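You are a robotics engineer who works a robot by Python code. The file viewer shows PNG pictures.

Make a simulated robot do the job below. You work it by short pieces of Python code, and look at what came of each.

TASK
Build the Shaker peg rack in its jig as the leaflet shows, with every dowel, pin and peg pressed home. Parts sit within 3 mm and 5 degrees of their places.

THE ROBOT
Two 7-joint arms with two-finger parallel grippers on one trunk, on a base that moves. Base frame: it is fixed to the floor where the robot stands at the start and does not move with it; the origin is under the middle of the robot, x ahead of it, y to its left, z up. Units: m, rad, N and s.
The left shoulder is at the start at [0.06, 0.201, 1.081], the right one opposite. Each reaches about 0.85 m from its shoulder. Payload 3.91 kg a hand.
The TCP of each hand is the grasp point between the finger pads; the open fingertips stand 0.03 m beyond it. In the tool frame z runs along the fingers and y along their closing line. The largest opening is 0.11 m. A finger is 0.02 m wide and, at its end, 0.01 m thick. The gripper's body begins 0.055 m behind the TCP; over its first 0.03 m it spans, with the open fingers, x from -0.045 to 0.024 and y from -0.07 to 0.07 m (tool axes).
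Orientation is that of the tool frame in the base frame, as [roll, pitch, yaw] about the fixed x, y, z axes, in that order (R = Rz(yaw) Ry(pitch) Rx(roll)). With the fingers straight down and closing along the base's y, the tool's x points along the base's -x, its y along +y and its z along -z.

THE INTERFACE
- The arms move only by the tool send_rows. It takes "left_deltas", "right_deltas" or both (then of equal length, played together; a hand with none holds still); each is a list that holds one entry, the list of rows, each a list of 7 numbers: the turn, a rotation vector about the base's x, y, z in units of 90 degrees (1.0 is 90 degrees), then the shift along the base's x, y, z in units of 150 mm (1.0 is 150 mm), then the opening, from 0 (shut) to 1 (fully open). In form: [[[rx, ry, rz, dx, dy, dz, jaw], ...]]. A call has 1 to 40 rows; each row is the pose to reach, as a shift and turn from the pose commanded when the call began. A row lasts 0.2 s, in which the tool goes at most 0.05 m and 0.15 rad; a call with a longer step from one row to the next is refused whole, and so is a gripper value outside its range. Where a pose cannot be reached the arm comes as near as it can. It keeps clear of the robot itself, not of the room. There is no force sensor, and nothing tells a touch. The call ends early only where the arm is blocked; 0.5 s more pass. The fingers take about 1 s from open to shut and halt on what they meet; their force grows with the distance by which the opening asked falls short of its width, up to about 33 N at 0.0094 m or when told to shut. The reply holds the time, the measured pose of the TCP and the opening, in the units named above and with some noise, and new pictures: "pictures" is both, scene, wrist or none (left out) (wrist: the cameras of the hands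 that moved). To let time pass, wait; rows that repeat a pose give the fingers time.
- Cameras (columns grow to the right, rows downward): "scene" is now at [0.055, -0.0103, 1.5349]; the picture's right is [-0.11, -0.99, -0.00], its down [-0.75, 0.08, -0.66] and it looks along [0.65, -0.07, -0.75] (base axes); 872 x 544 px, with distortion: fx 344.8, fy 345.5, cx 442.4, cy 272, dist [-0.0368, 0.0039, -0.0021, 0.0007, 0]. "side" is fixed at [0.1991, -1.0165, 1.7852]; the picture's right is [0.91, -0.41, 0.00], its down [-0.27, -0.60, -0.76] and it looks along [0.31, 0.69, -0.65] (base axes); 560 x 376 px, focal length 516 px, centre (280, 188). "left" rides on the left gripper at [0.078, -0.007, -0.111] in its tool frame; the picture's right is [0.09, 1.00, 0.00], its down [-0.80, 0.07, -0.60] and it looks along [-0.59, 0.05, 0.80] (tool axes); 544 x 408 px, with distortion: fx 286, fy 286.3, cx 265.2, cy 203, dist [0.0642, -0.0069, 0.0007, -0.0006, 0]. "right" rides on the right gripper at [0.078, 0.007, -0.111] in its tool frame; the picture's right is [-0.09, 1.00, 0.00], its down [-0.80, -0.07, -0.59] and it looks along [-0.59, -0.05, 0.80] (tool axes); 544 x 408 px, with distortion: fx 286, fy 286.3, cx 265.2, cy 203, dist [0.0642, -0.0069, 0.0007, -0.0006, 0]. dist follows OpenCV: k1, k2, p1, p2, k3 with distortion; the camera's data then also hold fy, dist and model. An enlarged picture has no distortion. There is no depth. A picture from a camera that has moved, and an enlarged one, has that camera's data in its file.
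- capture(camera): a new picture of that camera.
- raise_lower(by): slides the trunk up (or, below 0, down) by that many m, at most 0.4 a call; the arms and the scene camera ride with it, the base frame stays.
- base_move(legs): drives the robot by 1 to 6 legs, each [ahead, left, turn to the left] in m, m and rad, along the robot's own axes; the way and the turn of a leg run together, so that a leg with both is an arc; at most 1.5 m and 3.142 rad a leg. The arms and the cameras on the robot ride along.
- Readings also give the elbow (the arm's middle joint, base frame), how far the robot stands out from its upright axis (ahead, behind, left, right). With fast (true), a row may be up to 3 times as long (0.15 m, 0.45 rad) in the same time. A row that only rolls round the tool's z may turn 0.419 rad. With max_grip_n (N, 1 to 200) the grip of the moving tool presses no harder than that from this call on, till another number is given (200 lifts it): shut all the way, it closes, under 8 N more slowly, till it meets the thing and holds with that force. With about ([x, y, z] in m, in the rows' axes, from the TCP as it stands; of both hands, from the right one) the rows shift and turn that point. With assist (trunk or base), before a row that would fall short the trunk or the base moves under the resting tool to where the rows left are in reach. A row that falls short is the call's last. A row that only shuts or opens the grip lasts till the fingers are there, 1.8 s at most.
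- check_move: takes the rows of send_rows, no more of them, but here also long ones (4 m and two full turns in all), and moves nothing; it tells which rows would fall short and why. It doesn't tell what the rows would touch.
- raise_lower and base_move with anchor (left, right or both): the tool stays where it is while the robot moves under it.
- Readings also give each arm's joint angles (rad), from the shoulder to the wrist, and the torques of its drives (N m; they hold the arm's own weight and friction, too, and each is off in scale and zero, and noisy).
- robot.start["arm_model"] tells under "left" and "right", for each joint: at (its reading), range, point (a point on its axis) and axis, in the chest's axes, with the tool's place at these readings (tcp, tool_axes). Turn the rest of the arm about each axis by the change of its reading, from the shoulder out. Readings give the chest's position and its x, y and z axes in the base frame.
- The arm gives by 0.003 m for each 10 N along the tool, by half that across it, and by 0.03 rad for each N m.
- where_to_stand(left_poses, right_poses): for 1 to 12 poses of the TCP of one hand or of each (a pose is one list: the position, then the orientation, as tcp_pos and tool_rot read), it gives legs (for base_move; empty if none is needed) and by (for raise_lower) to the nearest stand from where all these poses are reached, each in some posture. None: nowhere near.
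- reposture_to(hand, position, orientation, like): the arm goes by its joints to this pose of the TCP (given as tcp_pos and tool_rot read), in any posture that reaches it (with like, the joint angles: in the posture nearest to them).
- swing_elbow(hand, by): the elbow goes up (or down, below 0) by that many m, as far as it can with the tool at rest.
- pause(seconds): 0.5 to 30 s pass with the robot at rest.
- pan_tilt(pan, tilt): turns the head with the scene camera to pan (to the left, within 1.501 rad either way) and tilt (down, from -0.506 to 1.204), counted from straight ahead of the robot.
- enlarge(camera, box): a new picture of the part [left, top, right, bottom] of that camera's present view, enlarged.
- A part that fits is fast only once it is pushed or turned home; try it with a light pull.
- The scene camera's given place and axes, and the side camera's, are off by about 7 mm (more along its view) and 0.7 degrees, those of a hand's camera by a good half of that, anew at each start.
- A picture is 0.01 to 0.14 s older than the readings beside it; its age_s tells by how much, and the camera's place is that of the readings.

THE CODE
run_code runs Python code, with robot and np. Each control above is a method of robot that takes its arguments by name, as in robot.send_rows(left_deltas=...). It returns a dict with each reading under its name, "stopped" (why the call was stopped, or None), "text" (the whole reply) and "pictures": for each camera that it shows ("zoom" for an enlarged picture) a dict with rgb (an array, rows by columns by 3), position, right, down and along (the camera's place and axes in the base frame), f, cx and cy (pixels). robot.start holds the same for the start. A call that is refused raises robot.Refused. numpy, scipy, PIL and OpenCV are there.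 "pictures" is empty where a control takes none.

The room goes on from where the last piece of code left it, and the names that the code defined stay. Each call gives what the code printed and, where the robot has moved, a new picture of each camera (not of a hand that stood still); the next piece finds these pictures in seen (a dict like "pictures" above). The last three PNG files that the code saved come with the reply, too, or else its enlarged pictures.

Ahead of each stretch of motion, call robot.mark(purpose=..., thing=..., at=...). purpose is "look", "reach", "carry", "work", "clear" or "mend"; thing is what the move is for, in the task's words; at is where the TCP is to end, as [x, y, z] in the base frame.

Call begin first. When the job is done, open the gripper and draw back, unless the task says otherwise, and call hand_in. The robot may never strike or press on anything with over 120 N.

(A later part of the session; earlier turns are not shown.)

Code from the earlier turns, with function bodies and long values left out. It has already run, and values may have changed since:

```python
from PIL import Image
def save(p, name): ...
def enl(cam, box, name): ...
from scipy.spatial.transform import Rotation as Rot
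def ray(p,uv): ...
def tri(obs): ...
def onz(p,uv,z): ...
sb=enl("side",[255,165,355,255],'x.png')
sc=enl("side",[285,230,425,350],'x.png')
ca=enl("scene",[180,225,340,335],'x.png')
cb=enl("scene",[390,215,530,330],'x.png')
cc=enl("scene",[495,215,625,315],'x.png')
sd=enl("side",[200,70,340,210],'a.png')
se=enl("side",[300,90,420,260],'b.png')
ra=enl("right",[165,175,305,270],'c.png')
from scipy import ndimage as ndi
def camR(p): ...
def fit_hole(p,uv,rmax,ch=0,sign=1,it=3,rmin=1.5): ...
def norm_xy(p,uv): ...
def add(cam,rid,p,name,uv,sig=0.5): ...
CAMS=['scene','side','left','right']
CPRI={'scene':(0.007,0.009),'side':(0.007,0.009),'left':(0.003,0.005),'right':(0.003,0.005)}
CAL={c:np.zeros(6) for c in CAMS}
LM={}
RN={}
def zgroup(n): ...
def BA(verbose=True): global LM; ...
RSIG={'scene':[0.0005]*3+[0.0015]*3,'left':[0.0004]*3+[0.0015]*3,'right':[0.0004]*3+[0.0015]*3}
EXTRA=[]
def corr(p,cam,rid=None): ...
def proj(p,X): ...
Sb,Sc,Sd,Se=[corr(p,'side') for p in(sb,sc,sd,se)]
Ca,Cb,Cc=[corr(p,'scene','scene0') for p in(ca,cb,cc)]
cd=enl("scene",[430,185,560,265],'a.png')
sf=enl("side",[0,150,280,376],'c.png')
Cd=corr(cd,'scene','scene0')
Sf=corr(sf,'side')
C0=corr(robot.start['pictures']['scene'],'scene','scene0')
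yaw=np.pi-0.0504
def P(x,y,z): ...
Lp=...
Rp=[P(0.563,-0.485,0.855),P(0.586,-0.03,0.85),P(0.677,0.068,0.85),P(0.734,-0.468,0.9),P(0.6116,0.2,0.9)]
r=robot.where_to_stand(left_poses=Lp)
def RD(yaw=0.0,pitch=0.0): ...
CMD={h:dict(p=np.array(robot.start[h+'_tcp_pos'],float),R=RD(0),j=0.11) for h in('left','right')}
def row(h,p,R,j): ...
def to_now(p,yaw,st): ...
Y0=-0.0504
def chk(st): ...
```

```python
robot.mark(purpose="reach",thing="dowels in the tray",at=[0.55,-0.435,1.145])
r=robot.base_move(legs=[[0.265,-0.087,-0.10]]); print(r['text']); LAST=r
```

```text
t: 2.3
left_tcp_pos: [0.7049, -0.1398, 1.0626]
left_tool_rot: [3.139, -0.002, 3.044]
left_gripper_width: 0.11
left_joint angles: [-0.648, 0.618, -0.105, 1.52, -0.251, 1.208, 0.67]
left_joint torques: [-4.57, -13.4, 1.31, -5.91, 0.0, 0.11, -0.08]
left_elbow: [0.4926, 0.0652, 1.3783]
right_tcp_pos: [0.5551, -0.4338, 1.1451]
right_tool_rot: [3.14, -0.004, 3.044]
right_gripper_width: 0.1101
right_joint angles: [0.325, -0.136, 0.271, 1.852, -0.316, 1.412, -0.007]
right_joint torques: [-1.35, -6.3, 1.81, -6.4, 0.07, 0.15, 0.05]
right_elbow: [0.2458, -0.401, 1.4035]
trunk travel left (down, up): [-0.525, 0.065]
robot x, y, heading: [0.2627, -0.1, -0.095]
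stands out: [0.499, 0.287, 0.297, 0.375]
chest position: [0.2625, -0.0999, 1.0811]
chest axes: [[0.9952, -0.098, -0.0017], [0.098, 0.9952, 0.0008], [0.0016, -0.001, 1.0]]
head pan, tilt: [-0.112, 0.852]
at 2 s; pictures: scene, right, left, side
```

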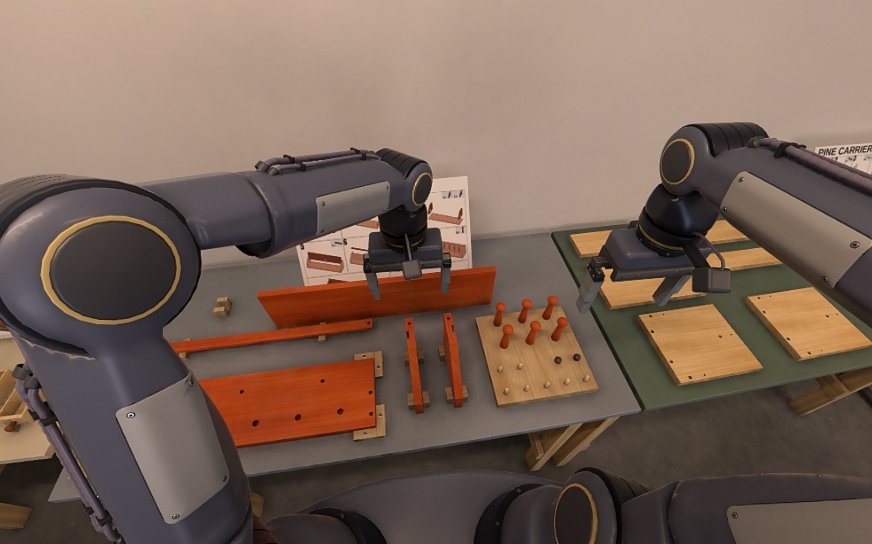

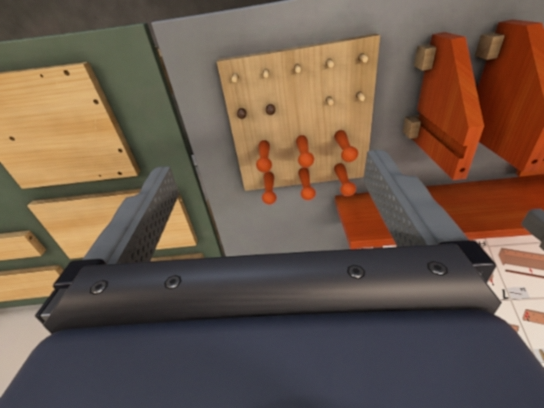

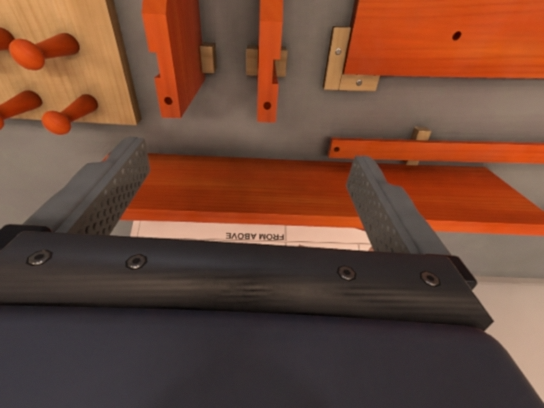

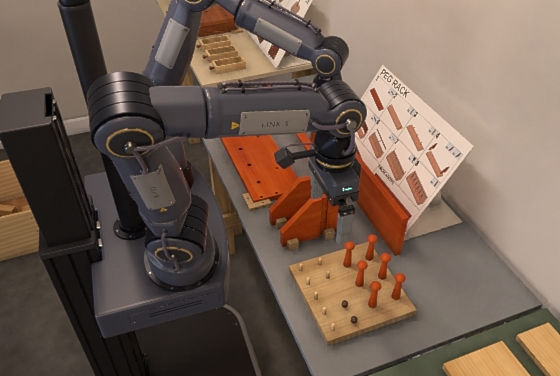

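```python
SZ={'scene':(872,544),'side':(560,376),'left':(544,408),'right':(544,408)}
def cur(cam): return robot.capture(camera=cam)['pictures'][cam]
def zoom(cam,X,mag=6,base=None,rid=None,name=None):
    base=base or cur(cam); u,v=proj(corr(base,cam,rid),X); W,Hh=SZ[cam]; w,h=W/mag/2,Hh/mag/2
    u=np.clip(u,w,W-w); v=np.clip(v,h,Hh-h)
    p=robot.enlarge(camera=cam,box=[int(round(u-w)),int(round(v-h)),int(round(u+w)),int(round(v+h))])['pictures']['zoom']
    if name: save(p,name)
    return p
def hole_r(n): return 0.0062 if n[0]=='p' else (0.0037 if n[0] in'tr' else 0.004)
def auto_holes(cam,rid,names,mag=5,verbose=True):
    base=cur(cam); W,Hh=SZ[cam]
    for n in names:
        u,v=proj(corr(base,cam,rid),LM[n])
        if not(8<u<W-8 and 8<v<Hh-8): continue
        dist=np.linalg.norm(LM[n]-base['position'])
        m=min(mag,max(2,60/(hole_r(n)*base['f']/dist)))
        p=zoom(cam,LM[n],m,base,rid); uv=proj(corr(p,cam,rid),LM[n]); depth=(LM[n]-p['position'])@p['along']; rp=hole_r(n)*p['f']/depth
        im=ndi.gaussian_filter(p['rgb'][:,:,0].astype(float),rp*0.5)-ndi.gaussian_filter(p['rgb'][:,:,0].astype(float),rp*1.5)
        yy,xx=np.mgrid[:im.shape[0],:im.shape[1]]; im[np.hypot(xx-uv[0],yy-uv[1])>0.007*p['f']/depth]=1e3
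        y,x=np.unravel_index(np.argmin(im),im.shape)
        try: c,ab,e,kp=fit_hole(p,(x,y),rp*1.7+1,rmin=rp*0.4)
        except Exception as ex: print(n,'fail'); continue
        ok=e<0.3 and kp>0.7 and 0.75<max(ab)/2/rp<1.5
        if verbose: print(cam,n,'off px',(c-uv).round(1),'dia %.1f'%(max(ab)/p['f']*depth*1000),round(e,2),round(kp,2),ok)
        if ok: add(cam,rid,p,n,c,0.4)
LM['rR']=np.array([0.8025,-0.0376,0.82]); add('side','side0',sb,'rR',(391.93,48.93),0.4)
auto_holes('scene','scene1',['dR1','dR2','p4','p5','p6','s2','s3','tA','tB','rR'])
auto_holes('left','left1',['s3','tA','tB','rR'])
auto_holes('right','right1',['tB'])
r1=enl('right',[215,30,385,125],'a.png'); c1=enl('scene',[470,290,610,410],'b.png'); r2=enl('right',[235,115,375,220],'c.png')
```

```text
scene dR1 off px [-1.1  3.1] dia 9.4 0.05 1.0 True
scene dR2 off px [-0.9  2.8] dia 9.2 0.04 1.0 True
scene p4 off px [-1.8  2.6] dia 16.2 0.06 1.0 True
scene p5 off px [-1.4  2.7] dia 15.4 0.06 1.0 True
scene p6 off px [-1.2  2.9] dia 14.7 0.07 1.0 True
scene s2 off px [-1.6  1.9] dia 10.5 0.05 1.0 True
scene s3 off px [-1.2  2.4] dia 9.6 0.05 1.0 True
scene tA off px [-0.6  2.1] dia 6.7 0.04 1.0 True
scene tB off px [-0.1  2.2] dia 6.7 0.04 1.0 True
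scene rR off px [4.2 0.8] dia 8.3 0.05 1.0 True
left s3 off px [ 1.1 -1.6] dia 11.1 0.08 1.0 True
left tA off px [ 2.6 -3.3] dia 6.7 0.1 1.0 True
left tB off px [ 2.6 -3.7] dia 7.4 0.1 1.0 True
left rR off px [-6.  -2.1] dia 8.3 0.1 1.0 True
right tB off px [16.6 -4.3] dia 7.5 0.06 1.0 True
at 2 s; pictures: a.png, b.png, c.png
```

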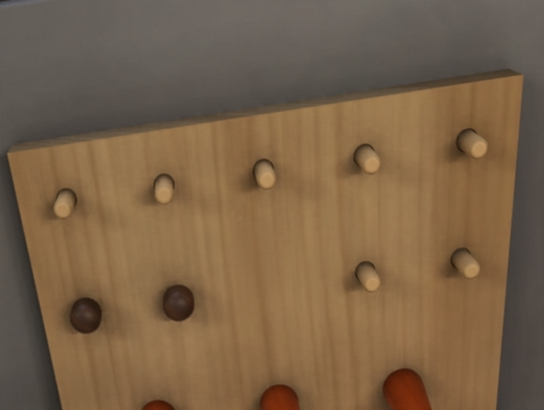

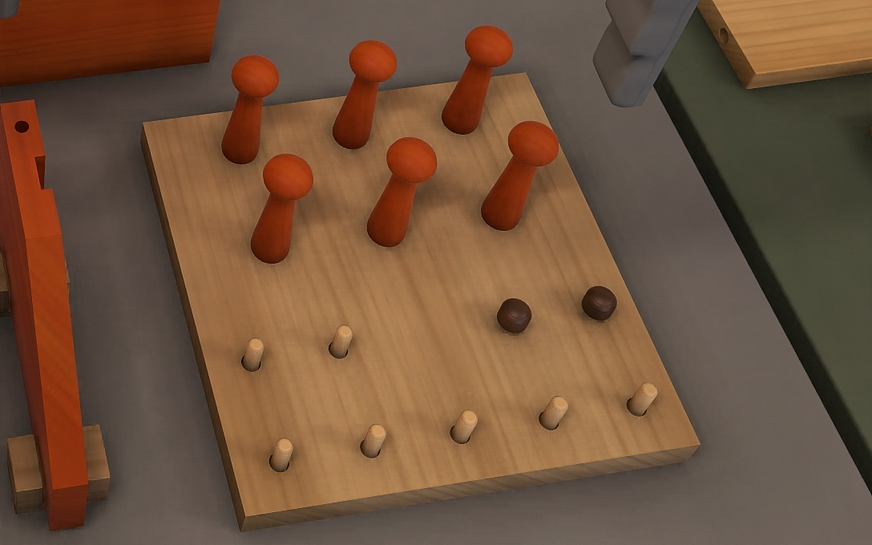

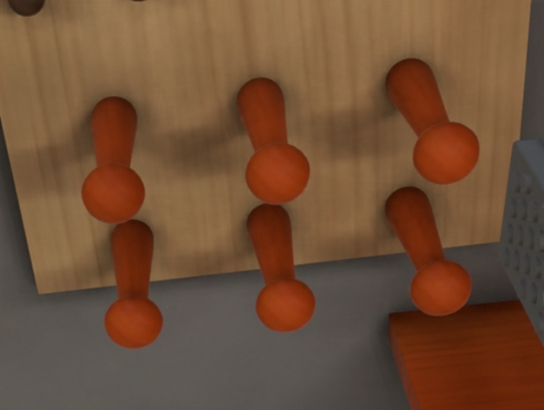

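```python
def chroma(p):
    a=p['rgb'].astype(float); s=(a[:,:,0]-a[:,:,1])/(a[:,:,0]+a[:,:,1]+5)*300
    return dict(p,rgb=s[:,:,None])
def fit_head(p,uv,r): return fit_hole(chroma(p),uv,r*1.35,sign=-1,rmin=r*0.6)
GN=['G1','G2','G3','G4','G5','G6']
for cam,rid,p,r_,L in[('scene','scene0',cc,23,[(320,173),(445,169),(570,163),(291,91),(411,87),(531,82)]),
  ('side','side0',sc,16,[(263,49),(302,109),(345,174),(334,28),(376,86),(421,150)]),
  ('scene','scene1',c1,24,[(288,176),(412,160),(533,143),(255,76),(372,61),(488,46)]),
  ('right','right1',r2,30,[(446,152),(277,173),(113,192),(440,287),(285,304),(133,322)])]:
    for n,uv in zip(GN,L):
        c,ab,e,kp=fit_head(p,uv,r_); print(rid,n,(c-uv).round(1),np.round(ab,1),round(e,2),round(kp,2))
        add(cam,rid,p,n,c if e<0.5 else uv,0.7 if e<0.5 else 1.2)
for cam,rid,p,d in[('right','right1',r1,dict(D1=(478,148),D2=(371,165),D3=(265,180),D4=(162,196),D5=(61,210),D6=(471,270),D7=(372,284),N1=(178,302),N2=(85,315))),
 ('scene','scene1',c1,dict(D1=(284,445),D2=(377,431),D3=(469,416),D4=(559,402),D5=(649,389),D6=(256,344),D7=(345,330),N1=(514,315),N2=(599,302))),
 ('side','side0',sc,dict(N1=(248,231),N2=(277,281))),('right','right0',ra,dict(N1=(183,228),N2=(97,231)))]:
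    for n,uv in d.items(): add(cam,rid,p,n,uv,1.2)
BA()
z1=zoom('scene',LM['D3'],12,rid='scene1',name='a.png'); z2=zoom('side',LM['N1'],12,name='b.png'); z3=zoom('left',[0.79,-0.12,0.97],3,name='c.png')
```

```text
scene0 G1 [-0.5  1.5] [42.3 50.6] 0.15 0.82
scene0 G2 [-0.1  0.6] [42.1 51.1] 0.15 0.79
scene0 G3 [-0.2  1.6] [41.6 52. ] 0.16 0.78
scene0 G4 [-0.   0.9] [40.1 48.3] 0.15 0.78
scene0 G5 [0.2 0.6] [40.5 48.8] 0.13 0.69
scene0 G6 [-0.1  0.9] [40.  49.3] 0.14 0.74
side0 G1 [-0.3  0.3] [28.4 32.4] 0.1 0.83
side0 G2 [0.3 0.8] [29.6 33.5] 0.08 0.83
side0 G3 [-0.   0.8] [31.2 35. ] 0.07 0.82
side0 G4 [ 0.4 -0.1] [28.1 32.1] 0.12 0.82
side0 G5 [0.1 0.4] [29.1 33.5] 0.08 0.82
side0 G6 [-0.1 -0.3] [30.3 35.2] 0.08 0.82
scene1 G1 [-0.3  0.7] [45.7 51.1] 0.13 0.88
scene1 G2 [-0.6 -0.2] [44.8 51.5] 0.1 0.85
scene1 G3 [0.1 0.3] [43.9 52.1] 0.1 0.83
scene1 G4 [-0.2  0.1] [42.8 48.1] 0.09 0.83
scene1 G5 [ 0.7 -0. ] [42.  48.4] 0.08 0.82
scene1 G6 [0.6 0. ] [41.1 48.8] 0.07 0.82
right1 G1 [-0.2  0.6] [60.1 67.6] 0.12 0.83
right1 G2 [ 0.2 -0.1] [60.2 64.2] 0.14 0.72
right1 G3 [-0.3  1.1] [58.5 62.6] 0.25 0.85
right1 G4 [ 0.4 -0.4] [52.  62.4] 0.21 0.69
right1 G5 [0.  0.6] [53.8 59.4] 0.11 0.83
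right1 G6 [ 0.  -0.4] [52.9 58. ] 0.12 0.85
rms 0.3268514585943936 n 118
scene [ 5.6566  2.8173 12.7039  5.3601 -3.3727 -4.6674] +- [2.4 2.3 2.2 2.1 2.1 1.9]
side [ 2.6865  2.4564  9.3925 -8.1816 -3.594  -1.8733] +- [2.7 2.6 2.9 1.4 1.9 2.1]
left [ 3.0467  3.1976  2.063   0.3096  5.7006 -0.354 ] +- [2.2 2.1 2.1 2.1 1.9 1.9]
right [-3.3072 -1.4404 -5.2788 -1.4405 -2.9681 -1.3099] +- [2.1 2.1 2.  3.1 2.9 2.3]
D1 [ 0.5713 -0.3078  0.8395] [2.2 2.1 2.3]
D2 [ 0.5692 -0.3516  0.8395] [2.2 2.1 2.3]
D3 [ 0.567  -0.3957  0.8395] [2.2 2.1 2.3]
D4 [ 0.565  -0.4393  0.8395] [2.2 2.1 2.3]
D5 [ 0.5625 -0.483   0.8395] [2.2 2.1 2.3]
D6 [ 0.621  -0.3103  0.8395] [2.2 2.1 2.3]
D7 [ 0.619  -0.3541  0.8395] [2.2 2.1 2.3]
G1 [ 0.6792 -0.339   0.8876] [2.2 2.1 2.2]
G2 [ 0.6761 -0.4008  0.8876] [2.2 2.1 2.2]
G3 [ 0.673  -0.4625  0.8876] [2.2 2.1 2.2]
G4 [ 0.7389 -0.342   0.8876] [2.3 2.2 2.2]
G5 [ 0.7359 -0.4038  0.8876] [2.3 2.1 2.2]
G6 [ 0.7328 -0.4656  0.8876] [2.3 2.1 2.2]
N1 [ 0.6142 -0.4415  0.8299] [2.3 2.1 2.5]
N2 [ 0.6122 -0.4857  0.8298] [2.2 2.1 2.5]
dL1 [0.6122 0.5137 0.8181] [2.9 3.4 2.3]
dL2 [0.6571 0.5114 0.8181] [3.  3.4 2.3]
dR1 [ 0.5852 -0.0286  0.8181] [2.3 2.3 2.3]
dR2 [ 0.63   -0.0309  0.8181] [2.4 2.3 2.3]
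p1 [0.6231 0.4512 0.8181] [2.8 3.2 2.3]
p2 [0.6189 0.3675 0.8181] [2.7 3.  2.3]
p3 [0.6147 0.2838 0.8181] [2.6 2.8 2.3]
p4 [0.6106 0.2    0.8181] [2.5 2.7 2.3]
p5 [0.6063 0.1163 0.8181] [2.4 2.5 2.3]
p6 [0.6022 0.0325 0.8181] [2.4 2.4 2.3]
rR [ 0.7994 -0.0394  0.8249] [2.5 2.4 2.4]
s1 [0.6924 0.4077 0.8181] [2.9 3.1 2.3]
s2 [0.6839 0.2383 0.8181] [2.6 2.8 2.3]
s3 [0.6755 0.0688 0.8181] [2.5 2.5 2.3]
tA [ 0.7059 -0.1326  0.9359] [2.3 2.2 2.2]
tB [ 0.7019 -0.2124  0.9359] [2.3 2.2 2.2]
at 2 s; pictures: a.png, b.png, c.png
```

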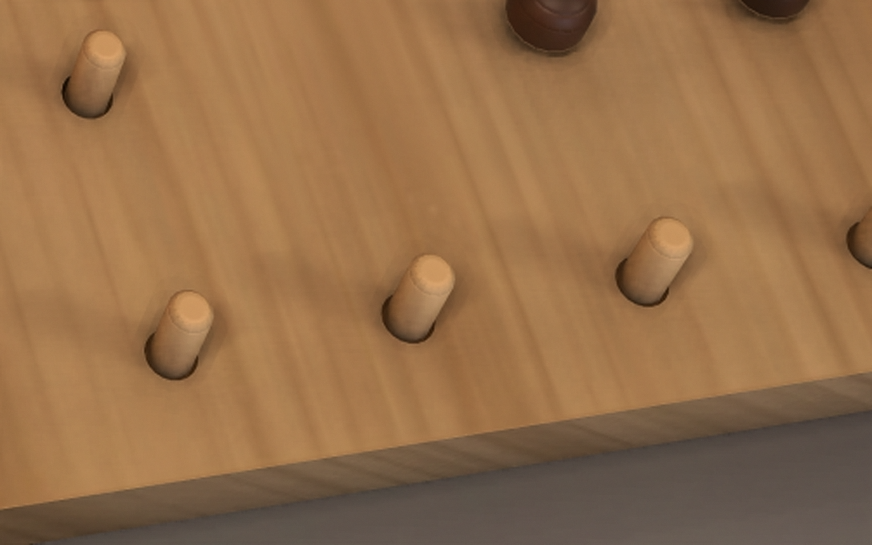

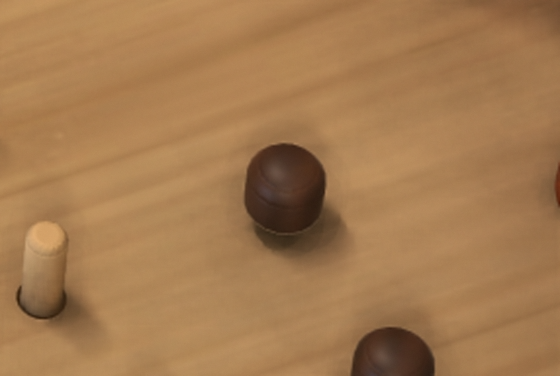

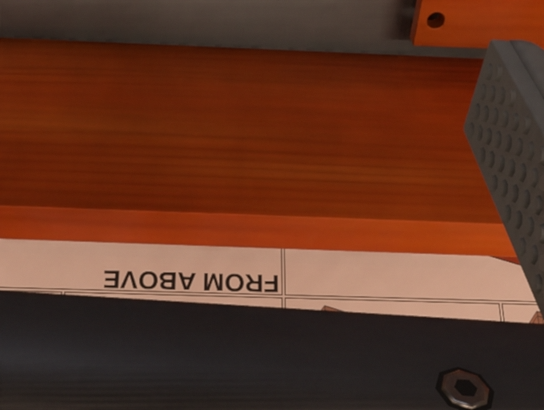

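```python
from scipy.spatial.transform import Slerp
for h in CMD: CMD[h]=dict(p=np.array(LAST[h+'_tcp_pos'],float),R=RD(-0.0975),j=0.11)
def dense(pts,blend):
    pts=[np.array(p,float) for p in pts]; out=[pts[0]]
    for i in range(1,len(pts)-1):
        a,b,c=pts[i-1],pts[i],pts[i+1]; la_,lc=np.linalg.norm(b-a),np.linalg.norm(c-b)
        bl=blend[i-1] if hasattr(blend,'__len__') else blend
        ra_=min(bl,la_*(1 if i==1 else .5)); rc=min(bl,lc*(1 if i==len(pts)-2 else .5))
        p0=b+(a-b)*ra_/max(la_,1e-9); p2=b+(c-b)*rc/max(lc,1e-9)
        for t in np.linspace(0,1,20): out.append((1-t)**2*p0+2*t*(1-t)*b+t*t*p2)
    out.append(pts[-1]); out=np.array(out); s=np.r_[0,np.cumsum(np.linalg.norm(np.diff(out,axis=0),axis=1))]
    ss=np.linspace(0,s[-1],600); return np.c_[[np.interp(ss,s,out[:,k]) for k in range(3)]].T,ss
def profile(ss,vmax,acc,slow0,slow1):
    L=ss[-1]
    if L<1e-6: return np.linspace(0,0.2,len(ss))
    v=np.full(len(ss),vmax)
    if slow0: v=np.minimum(v,np.sqrt(slow0[1]**2+2*acc*np.clip(ss-slow0[0],0,None)))
    if slow1: v=np.minimum(v,np.sqrt(slow1[1]**2+2*acc*np.clip(L-ss-slow1[0],0,None)))
    v=np.minimum(v,np.sqrt(2*acc*ss)); v=np.minimum(v,np.sqrt(2*acc*(L-ss)))
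    return np.r_[0,np.cumsum(2*np.diff(ss)/(v[1:]+v[:-1]+1e-9))]
def plan(h,pts,R=None,j=None,vmax=0.235,acc=0.4,blend=0.06,slow0=None,slow1=None,rspan=(0,1),jspan=(0,1),n=None):
    c=CMD[h]; R=c['R'] if R is None else R; j=c['j'] if j is None else j
    P_,ss=dense([c['p']]+list(pts),blend); T=profile(ss,vmax,acc,slow0,slow1)
    rv=(R*c['R'].inv()).as_rotvec(); ang=np.linalg.norm(rv)
    N=n or max(int(np.ceil(T[-1]/0.2)),int(np.ceil(ang*1.5/0.14/(rspan[1]-rspan[0]))),1)
    out=[]
    for k in range(1,N+1):
        f=k/N; t=f*T[-1]; p=np.array([np.interp(t,T,P_[:,i]) for i in range(3)])
        a=np.clip((f-rspan[0])/(rspan[1]-rspan[0]),0,1); a=a*a*(3-2*a); b=np.clip((f-jspan[0])/(jspan[1]-jspan[0]),0,1)
        out.append((p,Rot.from_rotvec(rv*a)*c['R'],c['j']+(j-c['j'])*b))
    return out
LOG=[]; NR=[10]
def meas(h,r=None):
    r=r or LAST; return np.array(r[h+'_tcp_pos'],float),Rot.from_euler('xyz',r[h+'_tool_rot'])
def send(left=None,right=None,**kw):
    global LAST
    pl={k:list(v) for k,v in dict(left=left,right=right).items() if v}; N=max(len(v) for v in pl.values())
    for v in pl.values(): v+= [v[-1]]*(N-len(v))
    r=robot.send_rows(**{h+'_deltas':[[row(h,*x) for x in v]] for h,v in pl.items()},pictures='none',**kw)
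    LAST=r; NR[0]+=1; LOG.append(r)
    for h,v in pl.items():
        CMD[h]=dict(p=v[-1][0].copy(),R=v[-1][1],j=v[-1][2]); p,R=meas(h)
        print(h,'t',r['t'],'at',p,'meas-cmd mm',((p-CMD[h]['p'])*1000).round(1),'rot mrad',((R*CMD[h]['R'].inv()).as_rotvec()*1000).round(0),'w',r[h+'_gripper_width'])
    if r['stopped']: print('STOPPED',r['stopped'],r['text'])
    return r
def check(left=None,right=None):
    pl={k:list(v) for k,v in dict(left=left,right=right).items() if v}; N=max(len(v) for v in pl.values())
    for v in pl.values(): v+= [v[-1]]*(N-len(v))
    t=robot.check_move(**{h+'_deltas':[[row(h,*x) for x in v]] for h,v in pl.items()})['text']; return t
def rid(cam): return cam+str(NR[0])
UZ=np.array([0,0,1.]); R0=RD(Y0)
PARK=np.array([0.50,-0.66,1.10])
hov=LM['D1']+UZ*0.058
pl=plan('left',[[0.60,-0.29,1.02],hov+UZ*0.06,hov],R0,0.028,jspan=(0,0.7))
pr=plan('right',[PARK],R0,0.028,acc=0.6)
pl=[ (CMD['left']['p'],CMD['left']['R'],0.11) ][:0]+pl
print(len(pl),len(pr),check(pl,pr))
for a,b in zip(pl,pr+[pr[-1]]*20): print(a[0],b[0])
```

```text
10 8 every row is in reach
[ 0.7008 -0.1456  1.0609] [ 0.553  -0.4426  1.1434]
[ 0.6886 -0.1632  1.056 ] [ 0.5466 -0.4689  1.1381]
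[ 0.6682 -0.1924  1.0477] [ 0.5371 -0.5077  1.1304]
[ 0.6431 -0.2282  1.0375] [ 0.5276 -0.5469  1.1226]
[ 0.618  -0.2635  1.0257] [ 0.518  -0.5861  1.1147]
[ 0.5935 -0.2925  1.0025] [ 0.5085 -0.6249  1.107 ]
[ 0.5772 -0.3041  0.9628] [ 0.5021 -0.6512  1.1017]
[ 0.5722 -0.3072  0.9267] [ 0.5  -0.66  1.1 ]
[ 0.5713 -0.3078  0.9048] [ 0.5  -0.66  1.1 ]
[ 0.5713 -0.3078  0.8975] [ 0.5  -0.66  1.1 ]
at 2 s; pictures: scene, side
```

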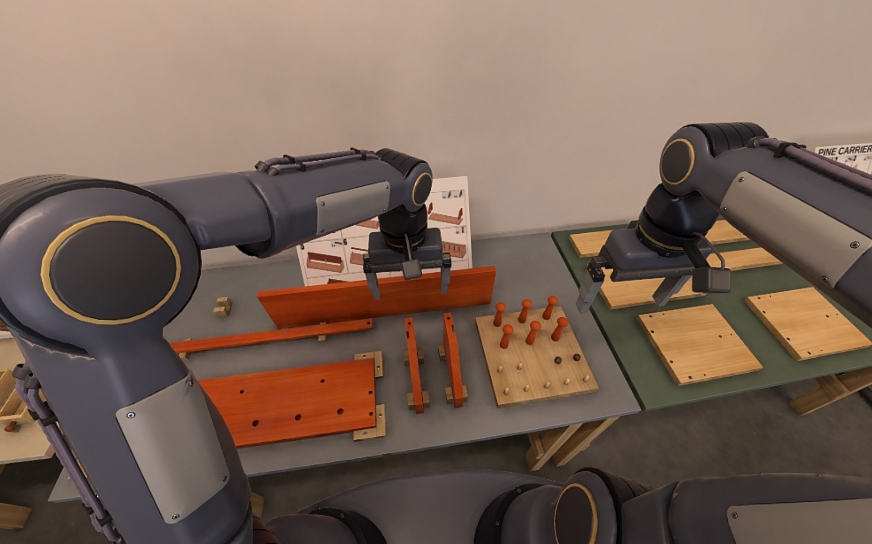

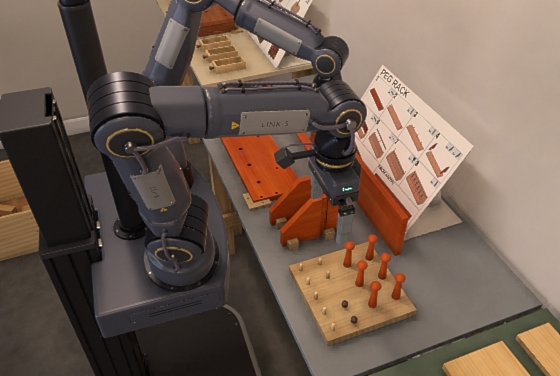

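```python
FO={}
for h in('left','right'):
    FO[h]=dict(a=enl(h,[75,125,215,245],'x.png'),b=enl(h,[325,130,465,250],'x.png'),r=LAST)
Image.fromarray(np.vstack([np.hstack([FO[h]['a']['rgb'],FO[h]['b']['rgb']]) for h in FO])).save('a.png')
print(FO['left']['a']['rgb'].shape)
robot.mark(purpose="reach",thing="dowel 1",at=list(map(float,hov)))
r=send(pl,pr); print(r['text'])
f1=enl('left',[180,95,350,235],'b.png')
```

```text
(410, 544, 3)
left t 5.7 at [ 0.5708 -0.3058  0.8987] meas-cmd mm [-0.5  2.   1.2] rot mrad [-0.  3.  4.] w 0.0284
right t 5.7 at [ 0.4979 -0.6596  1.1009] meas-cmd mm [-2.1  0.4  0.9] rot mrad [ 3.  1. -3.] w 0.0284
t: 5.7
left_tcp_pos: [0.5708, -0.3058, 0.8987]
left_tool_rot: [-3.141, -0.003, 3.095]
left_gripper_width: 0.0284
left_joint angles: [-0.974, 1.065, -0.063, 1.559, -0.202, 0.813, 1.147]
left_joint torques: [-3.69, -17.07, 0.94, -4.87, -0.01, 0.04, -0.07]
left_elbow: [0.4863, -0.0938, 1.3157]
right_tcp_pos: [0.4979, -0.6596, 1.1009]
right_tool_rot: [3.139, -0.001, 3.088]
right_gripper_width: 0.0284
right_joint angles: [0.62, 0.047, -0.182, 1.559, -0.243, 1.286, -0.808]
right_joint torques: [-1.75, -9.91, 1.27, -6.77, 0.0, 0.12, 0.08]
right_elbow: [0.3005, -0.4277, 1.3965]
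left joints allow a turn about the tool's z of: [4.712, -2.618]
right joints allow a turn about the tool's z of: [3.84, -2.094]
trunk travel left (down, up): [-0.525, 0.065]
robot x, y, heading: [0.2625, -0.0999, -0.095]
stands out: [0.383, 0.287, 0.296, 0.592]
chest position: [0.2614, -0.1005, 1.0804]
chest axes: [[0.9952, -0.098, -0.0012], [0.098, 0.9952, 0.0016], [0.001, -0.0017, 1.0]]
head pan, tilt: [-0.112, 0.852]
at 6 s; pictures: scene, right, left, side, x.png, a.png, b.png
```

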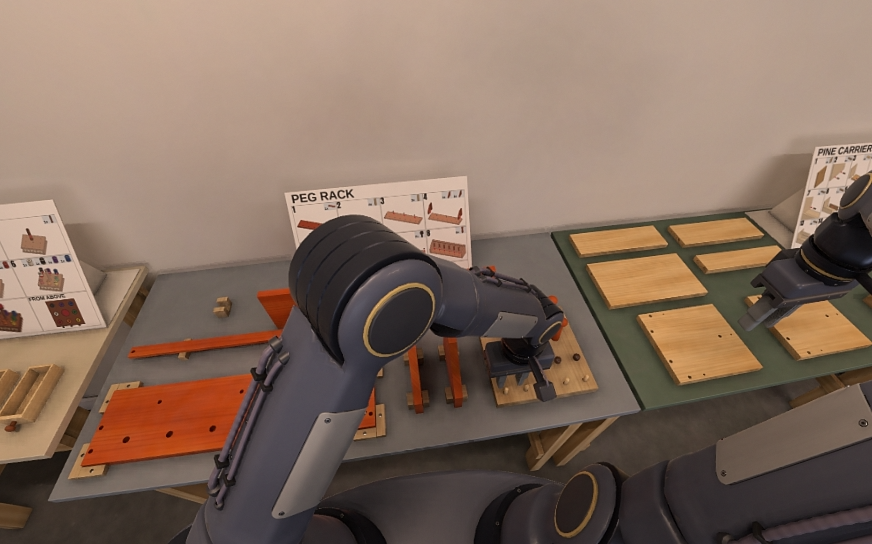

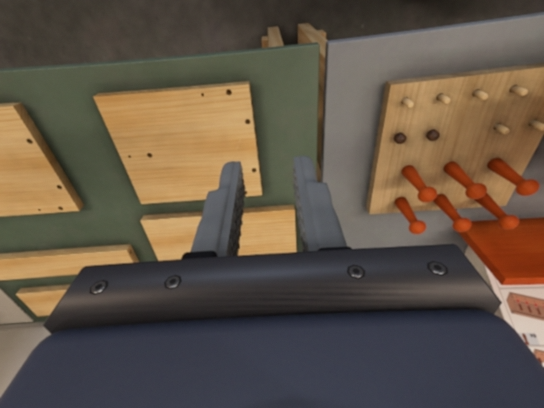

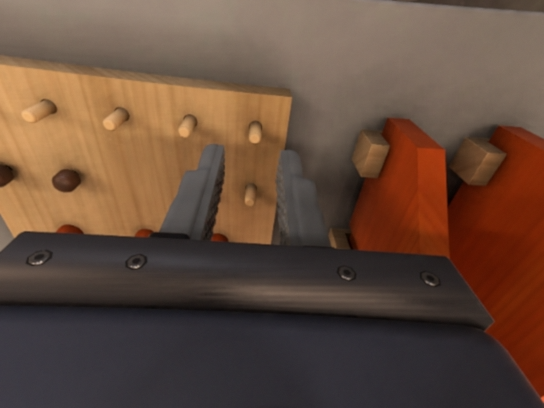

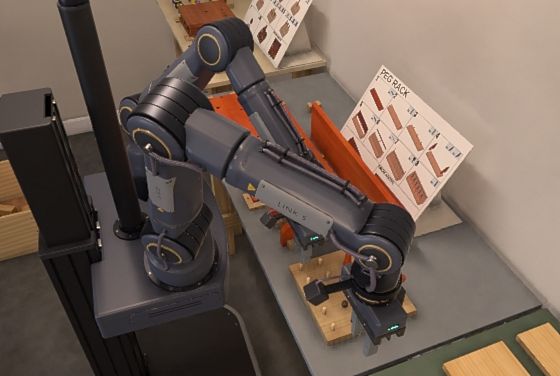

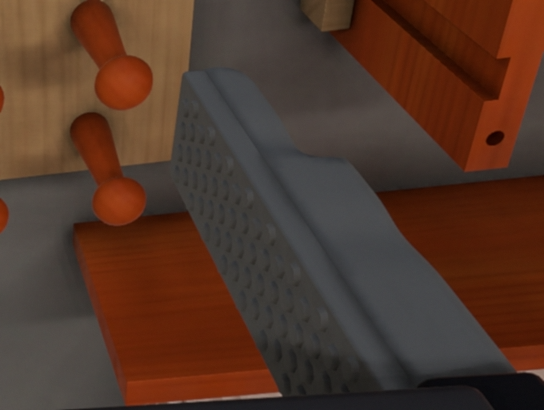

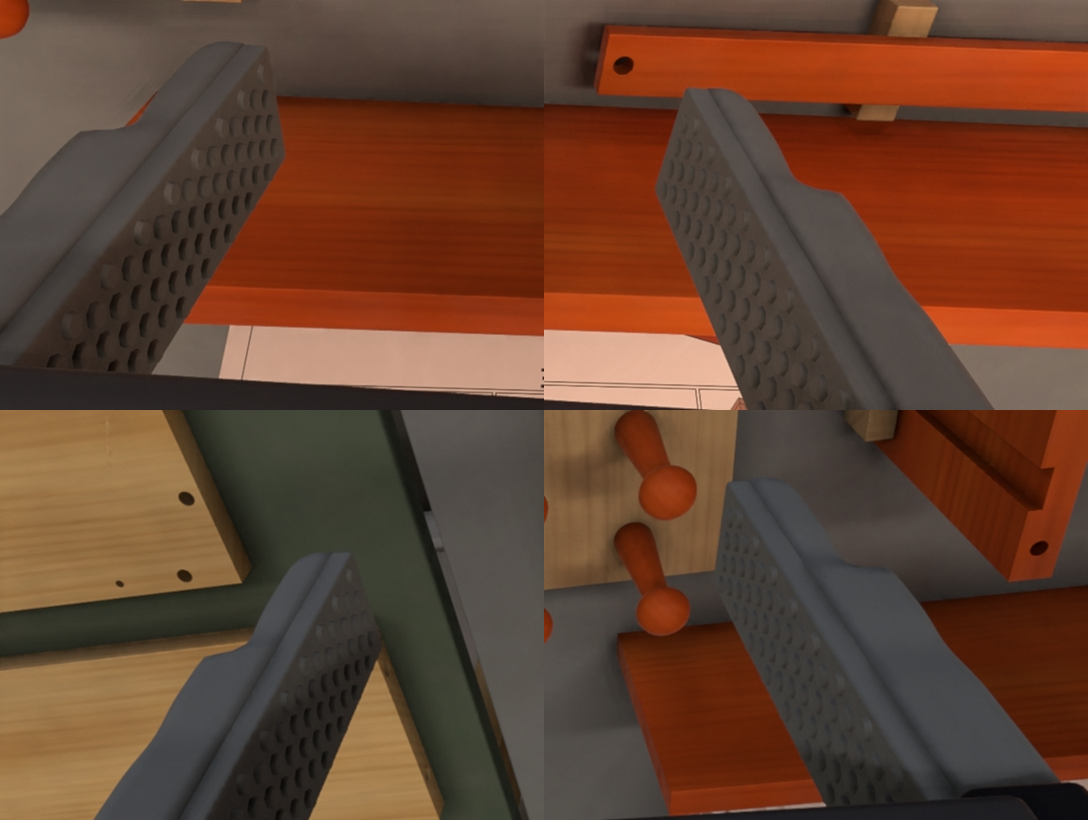

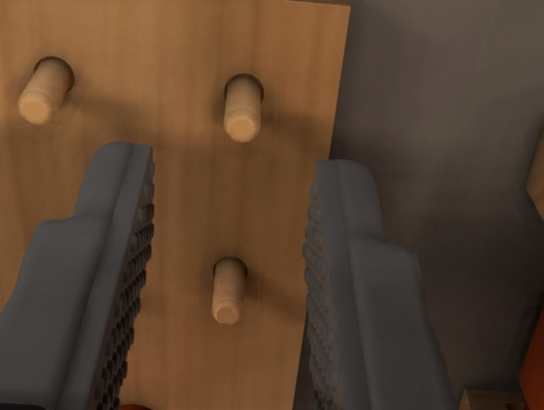

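```python
MOUNT={}
def tc(h,p,r):
    t,R=meas(h,r); return R.inv().apply(p['position']-t),(R.inv()*Rot.from_matrix(camR(p)))
for h in('left','right'):
    L=[tc(h,robot.start['pictures'][h],robot.start),tc(h,FO[h]['a'],FO[h]['r']),tc(h,cur(h),LAST)]
    for a,b in L: print(h,a,b.as_rotvec())
    MOUNT[h]=(np.mean([a for a,b in L],0),Rot.concatenate([b for a,b in L]).mean())
f2=enl('right',[185,110,355,250],'a.png')
g1=enl('left',[10,85,140,205],'b.png')
g2=enl('left',[165,100,285,215],'c.png')
auto_holes('scene',rid('scene'),['dL1','dL2','p1','p2','p3','s1','s2','dR2','dR1'])
```

```text
left [ 0.0774 -0.0071 -0.1101] [-0.5137 -0.4712  1.4305]
left [ 0.0784 -0.0061 -0.1109] [-0.5135 -0.4712  1.4295]
left [ 0.0775 -0.0066 -0.1119] [-0.5136 -0.4701  1.4293]
right [ 0.0763  0.0048 -0.1111] [-0.4835 -0.5273  1.5972]
right [ 0.08    0.0075 -0.1109] [-0.4843 -0.5265  1.5978]
right [ 0.0786  0.0068 -0.1121] [-0.4821 -0.5258  1.5931]
scene dL1 off px [ 0.8 -0.4] dia 12.8 0.07 1.0 False
scene dL2 off px [ 0.7 -0.4] dia 12.4 0.07 1.0 False
scene p1 off px [ 0.8 -0.4] dia 18.5 0.09 1.0 True
scene p2 off px [ 0.8 -0.4] dia 17.7 0.1 0.99 True
scene p3 off px [ 0.9 -0.3] dia 16.8 0.05 1.0 True
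scene s1 off px [ 0.7 -0.4] dia 11.4 0.06 1.0 True
scene s2 off px [ 0.9 -0.2] dia 10.5 0.06 1.0 True
scene dR2 off px [-6.4 18.8] dia 14.8 1.39 0.74 False
scene dR1 off px [ 0.9 -0.2] dia 9.4 0.03 1.0 True
at 6 s; pictures: a.png, b.png, c.png
```

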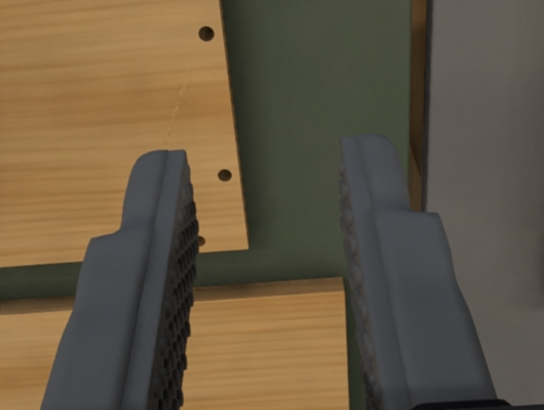

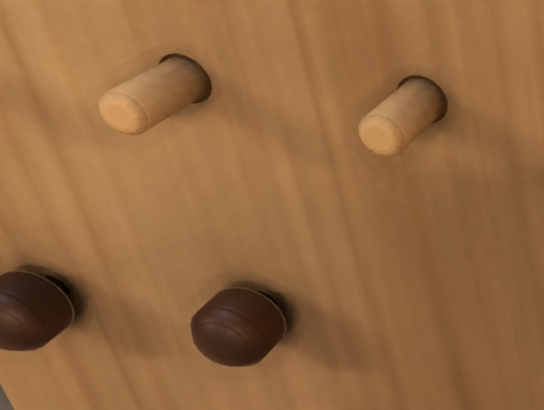

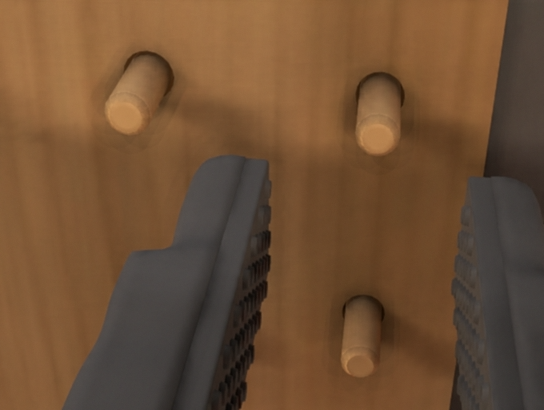

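```python
p=cur('scene'); print(c1['position'],c1['along'],c1['right']); print(p['position'],p['along'],p['right'])
NOM={'left':np.array([0.078,-0.007,-0.111]),'right':np.array([0.078,0.007,-0.111])}
for h in NOM: MOUNT[h]=(NOM[h],MOUNT[h][1])
def tcp_from_cam(h,p):
    R=Rot.from_matrix(camR(p))*MOUNT[h][1].inv(); return p['position']-R.apply(MOUNT[h][0]),R
for h in NOM:
    for nm,p,r in[('start',robot.start['pictures'][h],robot.start),('base',FO[h]['a'],FO[h]['r']),('now',cur(h),LAST)]:
        t,R=tcp_from_cam(h,p); print(h,nm,t,r[h+'_tcp_pos'],R.as_euler('xyz'),r[h+'_tool_rot'])
FOBS=[]
def addf(h,p,uv,sx,sy,w,sig=1.5): FOBS.append((h,norm_xy(p,uv),np.array([0.01*sx,sy*(w/2+0.0007),0.03]),sig/p['f']))
addf('left',FO['left']['a'],(268,47),1,-1,.11);addf('left',FO['left']['a'],(285,158),-1,-1,.11,2.5)
addf('left',FO['left']['b'],(142,90),1,1,.11);addf('left',FO['left']['b'],(113,190),-1,1,.11,2.5)
addf('right',FO['right']['a'],(351,143),1,-1,.11);addf('right',FO['right']['a'],(385,235),-1,-1,.11,2.5)
addf('right',FO['right']['b'],(185,73),1,1,.11);addf('right',FO['right']['b'],(172,163),-1,1,.11,2.5)
addf('left',g2,(268,160),1,-1,.0284);addf('left',g2,(470,177),1,1,.0284)
addf('right',f2,(185,151),1,-1,.0284);addf('right',f2,(341,138),1,1,.0284)
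def fres(C,L=None):
    out=[]
    for h,xy,X,s in FOBS:
        D=C[CAMS.index(h)]; q=MOUNT[h][1].inv().apply(X-MOUNT[h][0])-D[:3]; q=Rot.from_rotvec(D[3:]).inv().apply(q)
        out+=list((q[:2]/q[2]-xy)/s)
    return np.array(out)
EXTRA[:]=[fres]
k=rid('left')
for n,uv in dict(D4=(118,113),D3=(378,137),N1=(238,326)).items(): add('left',k,g1,n,uv,1.5 if n[0]=='D' else 4)
for n,uv in dict(D2=(125,117),D1=(377,138),D6=(360,365)).items(): add('left',k,g2,n,uv,1.5)
BA(); print(fres(np.array([CAL[c] for c in CAMS])).round(1))
for k,v in RN.items(): print(k,(v*1000).round(1))
```

```text
[ 0.3145 -0.1146  1.5349] [ 0.6434 -0.1363 -0.7533] [-0.208  -0.9781 -0.0006]
[ 0.3135 -0.1158  1.5349] [ 0.6438 -0.1357 -0.753 ] [-0.2079 -0.9781 -0.0015]
left start [0.445  0.0035 1.0634] [0.4444, 0.0037, 1.0642] [ 3.1409 -0.0018 -3.1408] [3.141, -0.002, -3.14]
left base [ 0.7046 -0.1389  1.0625] [0.7049, -0.1398, 1.0626] [ 3.1393 -0.0018  3.0441] [3.139, -0.002, 3.044]
left now [ 0.5713 -0.3053  0.8995] [0.5708, -0.3058, 0.8987] [-3.1412 -0.0034  3.0957] [-3.141, -0.003, 3.095]
right start [ 0.326  -0.3068  1.1457] [0.3243, -0.3045, 1.1455] [ 3.141  -0.0015  3.1397] [3.141, -0.002, 3.141]
right base [ 0.5532 -0.4331  1.145 ] [0.5551, -0.4338, 1.1451] [ 3.1388 -0.0035  3.0425] [3.14, -0.004, 3.044]
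right now [ 0.4972 -0.6597  1.1019] [0.4979, -0.6596, 1.1009] [ 3.1402 -0.002   3.0908] [3.139, -0.001, 3.088]
rms 0.33743356650528317 n 130
scene [ 1.9579  5.1542  9.7727  5.4157 -2.9837 -5.6383] +- [1.1 1.3 1.  1.9 1.6 1.5]
side [-1.1168  0.508   9.3115 -8.6185 -3.6444 -2.7495] +- [2.1 1.9 2.  1.3 1.6 1.7]
left [ 6.7285  0.7004  0.9819  0.1664  6.9454 -1.224 ] +- [0.3 0.3 0.4 2.  1.7 1.3]
right [-2.0748 -4.9393 -7.8815 -4.0346 -0.4926  0.149 ] +- [0.4 0.4 0.4 2.  2.  1.5]
D1 [ 0.5688 -0.3045  0.8395] [0.5 0.4 0.7]
D2 [ 0.5668 -0.3484  0.8395] [0.5 0.4 0.7]
D3 [ 0.5645 -0.3925  0.8395] [0.5 0.5 0.7]
D4 [ 0.5623 -0.4363  0.8395] [0.5 0.6 0.7]
D5 [ 0.5601 -0.4799  0.8395] [0.6 0.6 0.7]
D6 [ 0.6187 -0.3068  0.8395] [0.6 0.4 0.7]
D7 [ 0.6166 -0.3508  0.8395] [0.6 0.5 0.7]
G1 [ 0.6769 -0.3357  0.8875] [0.6 0.4 0.7]
G2 [ 0.6738 -0.3975  0.8875] [0.6 0.5 0.7]
G3 [ 0.6707 -0.4594  0.8875] [0.6 0.6 0.7]
G4 [ 0.7367 -0.3386  0.8875] [0.7 0.5 0.7]
G5 [ 0.7337 -0.4005  0.8875] [0.7 0.5 0.7]
G6 [ 0.7307 -0.4624  0.8875] [0.7 0.6 0.7]
N1 [ 0.6118 -0.4384  0.8297] [0.7 0.6 1.1]
N2 [ 0.6098 -0.4826  0.8297] [0.8 0.7 1.2]
dL1 [0.6092 0.5179 0.8176] [1.1 1.5 0.7]
dL2 [0.6541 0.5156 0.8176] [1.1 1.5 0.7]
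dR1 [ 0.5826 -0.0249  0.8176] [0.5 0.5 0.7]
dR2 [ 0.6275 -0.0271  0.8176] [0.6 0.5 0.7]
p1 [0.6201 0.4554 0.8176] [1.  1.3 0.7]
p2 [0.616  0.3716 0.8176] [0.9 1.1 0.7]
p3 [0.6119 0.2878 0.8176] [0.8 0.9 0.7]
p4 [0.6078 0.204  0.8176] [0.7 0.8 0.7]
p5 [0.6037 0.1202 0.8176] [0.6 0.6 0.7]
p6 [0.5996 0.0363 0.8176] [0.6 0.5 0.7]
rR [ 0.797  -0.0355  0.8246] [0.8 0.6 0.9]
s1 [0.6895 0.4119 0.8176] [1.  1.3 0.7]
s2 [0.6812 0.2424 0.8176] [0.8 0.9 0.7]
s3 [0.6729 0.0727 0.8176] [0.7 0.6 0.7]
tA [ 0.7034 -0.1289  0.9359] [0.5 0.4 0.6]
tB [ 0.6995 -0.2086  0.9359] [0.5 0.4 0.6]
[-0.  -0.2  0.7  0.9  0.2 -1.1 -1.2  1.3 -0.2 -0.9 -1.   1.5  0.1 -1.  -0.5  5.1  1.   0.2 -0.6 -0.2  0.8 -1.4 -0.2 -0.8]
left0 [-0.   0.2  0.1 -1.2 -0.4  0.1]
right0 [ 0.3 -0.2 -0.1  1.2  2.1 -0.1]
scene0 [ 0.1 -0.  -0.1  0.1  0.2  0. ]
side0 [-0.  0.  0. -0. -0. -0.]
left1 [-0.1  0.2 -0.4  0.3  0.3  0.1]
right1 [-0.1  0.1  0.3 -1.4 -1.4 -1.1]
scene1 [-0.   0.   0.1  0.  -0.1 -0. ]
left11 [-0.1 -0.4  0.1  1.   0.1 -0.1]
scene11 [-0.   0.   0.   0.  -0.2 -0.2]
at 6 s; pictures: none, as the robot has not moved
```

```python
FOBS.pop(7)
RSIG['left']=RSIG['right']=[0.0007]*3+[0.0015]*3; RSIG['scene']=[0.0007]*3+[0.001]*3
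CPRI['left']=CPRI['right']=(0.004,0.005)
BA(False)
def mount(h):
    D=CAL[h]; return MOUNT[h][0]+MOUNT[h][1].apply(D[:3]), MOUNT[h][1]*Rot.from_rotvec(D[3:])
def tool_pose(h,p=None,k=None):
    q=corr(p or cur(h),h,k or rid(h)); mp,mR=mount(h); R=Rot.from_matrix(camR(q))*mR.inv(); return q['position']-R.apply(mp),R
def toolcam(h,p):
    mp,mR=mount(h); q=dict(p); q['position']=mp; q['right'],q['down'],q['along']=mR.as_matrix().T; return q
def fl(v): return [round(float(x),4) for x in v]
def shut(pl,j=0.0): return pl+[(pl[-1][0],pl[-1][1],j)]
t,R=tool_pose('left'); print(t,R.as_euler('xyz'),'dowel in tool',R.inv().apply(LM['D1']-t))
goal=LM['D1']+UZ*0.018; d=goal-t; print(d)
c=CMD['left']['p']
pl=plan('left',[c+[d[0],d[1],d[2]*0.45],c+d],vmax=0.1,acc=0.25,blend=0.015)
robot.mark(purpose="reach",thing="dowel 1",at=fl(goal))
send(shut(pl))
a1=zoom('left',goal-UZ*0.025,4,name='a.png'); a2=zoom('scene',LM['D1'],8,name='b.png')
```

```text
[ 0.5709 -0.3055  0.8989] [-3.1411 -0.004   3.0959] dowel in tool [0.0018 0.0009 0.0597]
[-0.002   0.0009 -0.0417]
left t 7.8 at [ 0.5689 -0.3049  0.8573] meas-cmd mm [-0.3  2.   1.5] rot mrad [1. 5. 4.] w 0.0064
at 8 s; pictures: scene, left, side, a.png, b.png
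```

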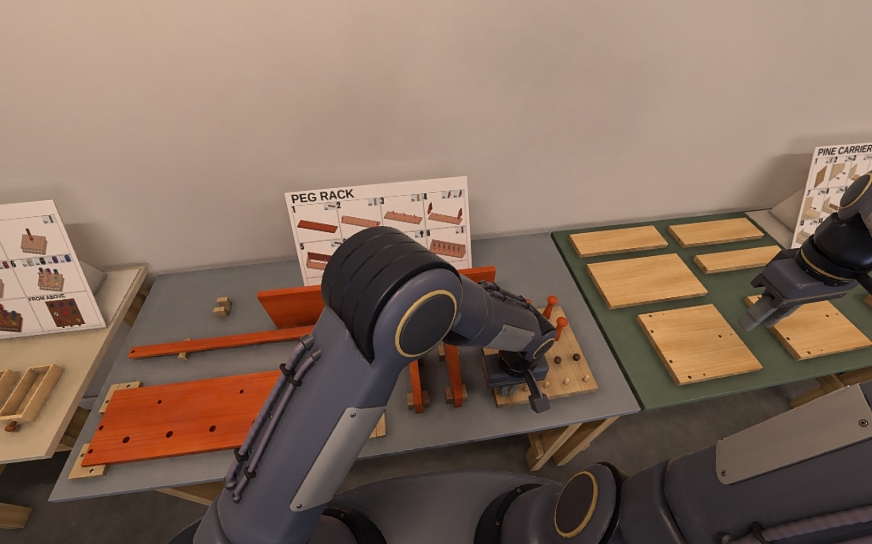

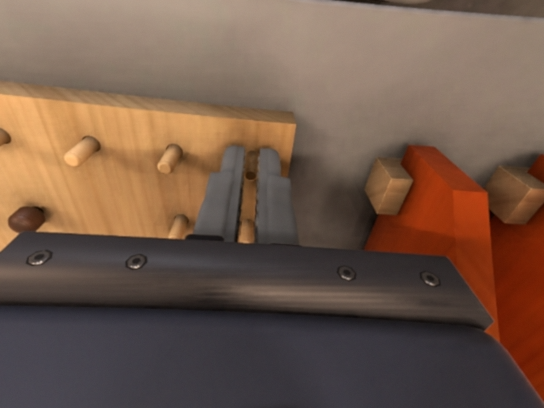

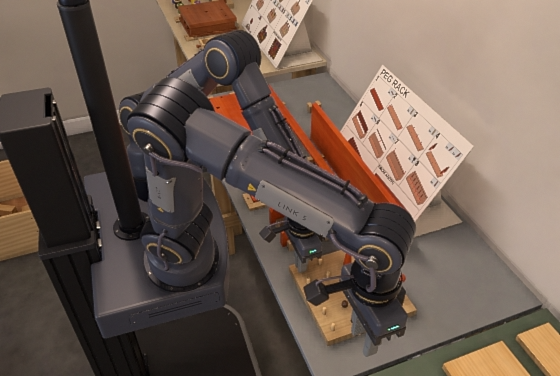

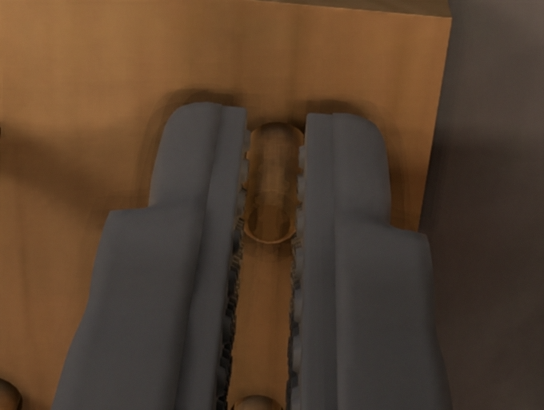

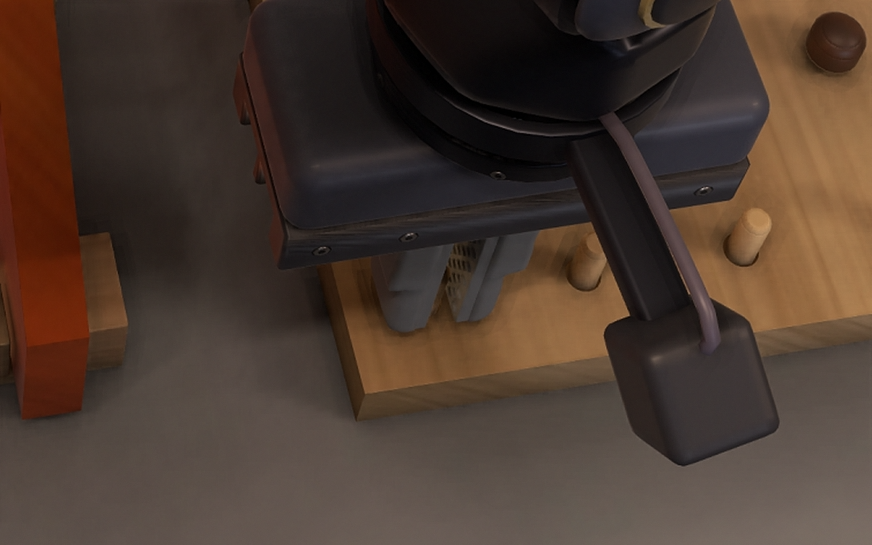

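```python
def rebase(h,dp,dr=(0,0,0)):
    CMD[h]['p']=CMD[h]['p']+np.array(dp)/1000; CMD[h]['R']=Rot.from_rotvec(np.array(dr)/1000)*CMD[h]['R']
rebase('left',(-0.3,2,1.3),(0.5,4,4))
c=CMD['left']['p']; hov=LM['dL1']+UZ*0.075
pl=plan('left',[[c[0],c[1],0.965],[0.575,-0.12,0.965],[0.62,0.15,0.96],[hov[0],hov[1],0.94],hov],R0,blend=[0.05,0.08,0.1,0.04],slow0=(0.015,0.06),rspan=(0.15,0.9))
print(len(pl),check(pl))
robot.mark(purpose="carry",thing="dowel 1",at=fl(hov))
send(pl)
a1=zoom('left',LM['dL1']+UZ*0.02,4,name='a.png'); a2=zoom('scene',LM['dL1']+UZ*0.02,8,name='b.png'); a3=zoom('side',LM['dL1']+UZ*0.02,8,name='c.png')
```

```text
24 every row is in reach
left t 13.8 at [0.6076 0.5178 0.8909] meas-cmd mm [-1.6 -0.3 -1.6] rot mrad [ 0. -3. -8.] w 0.0064
at 14 s; pictures: scene, left, side, a.png, b.png, c.png
```

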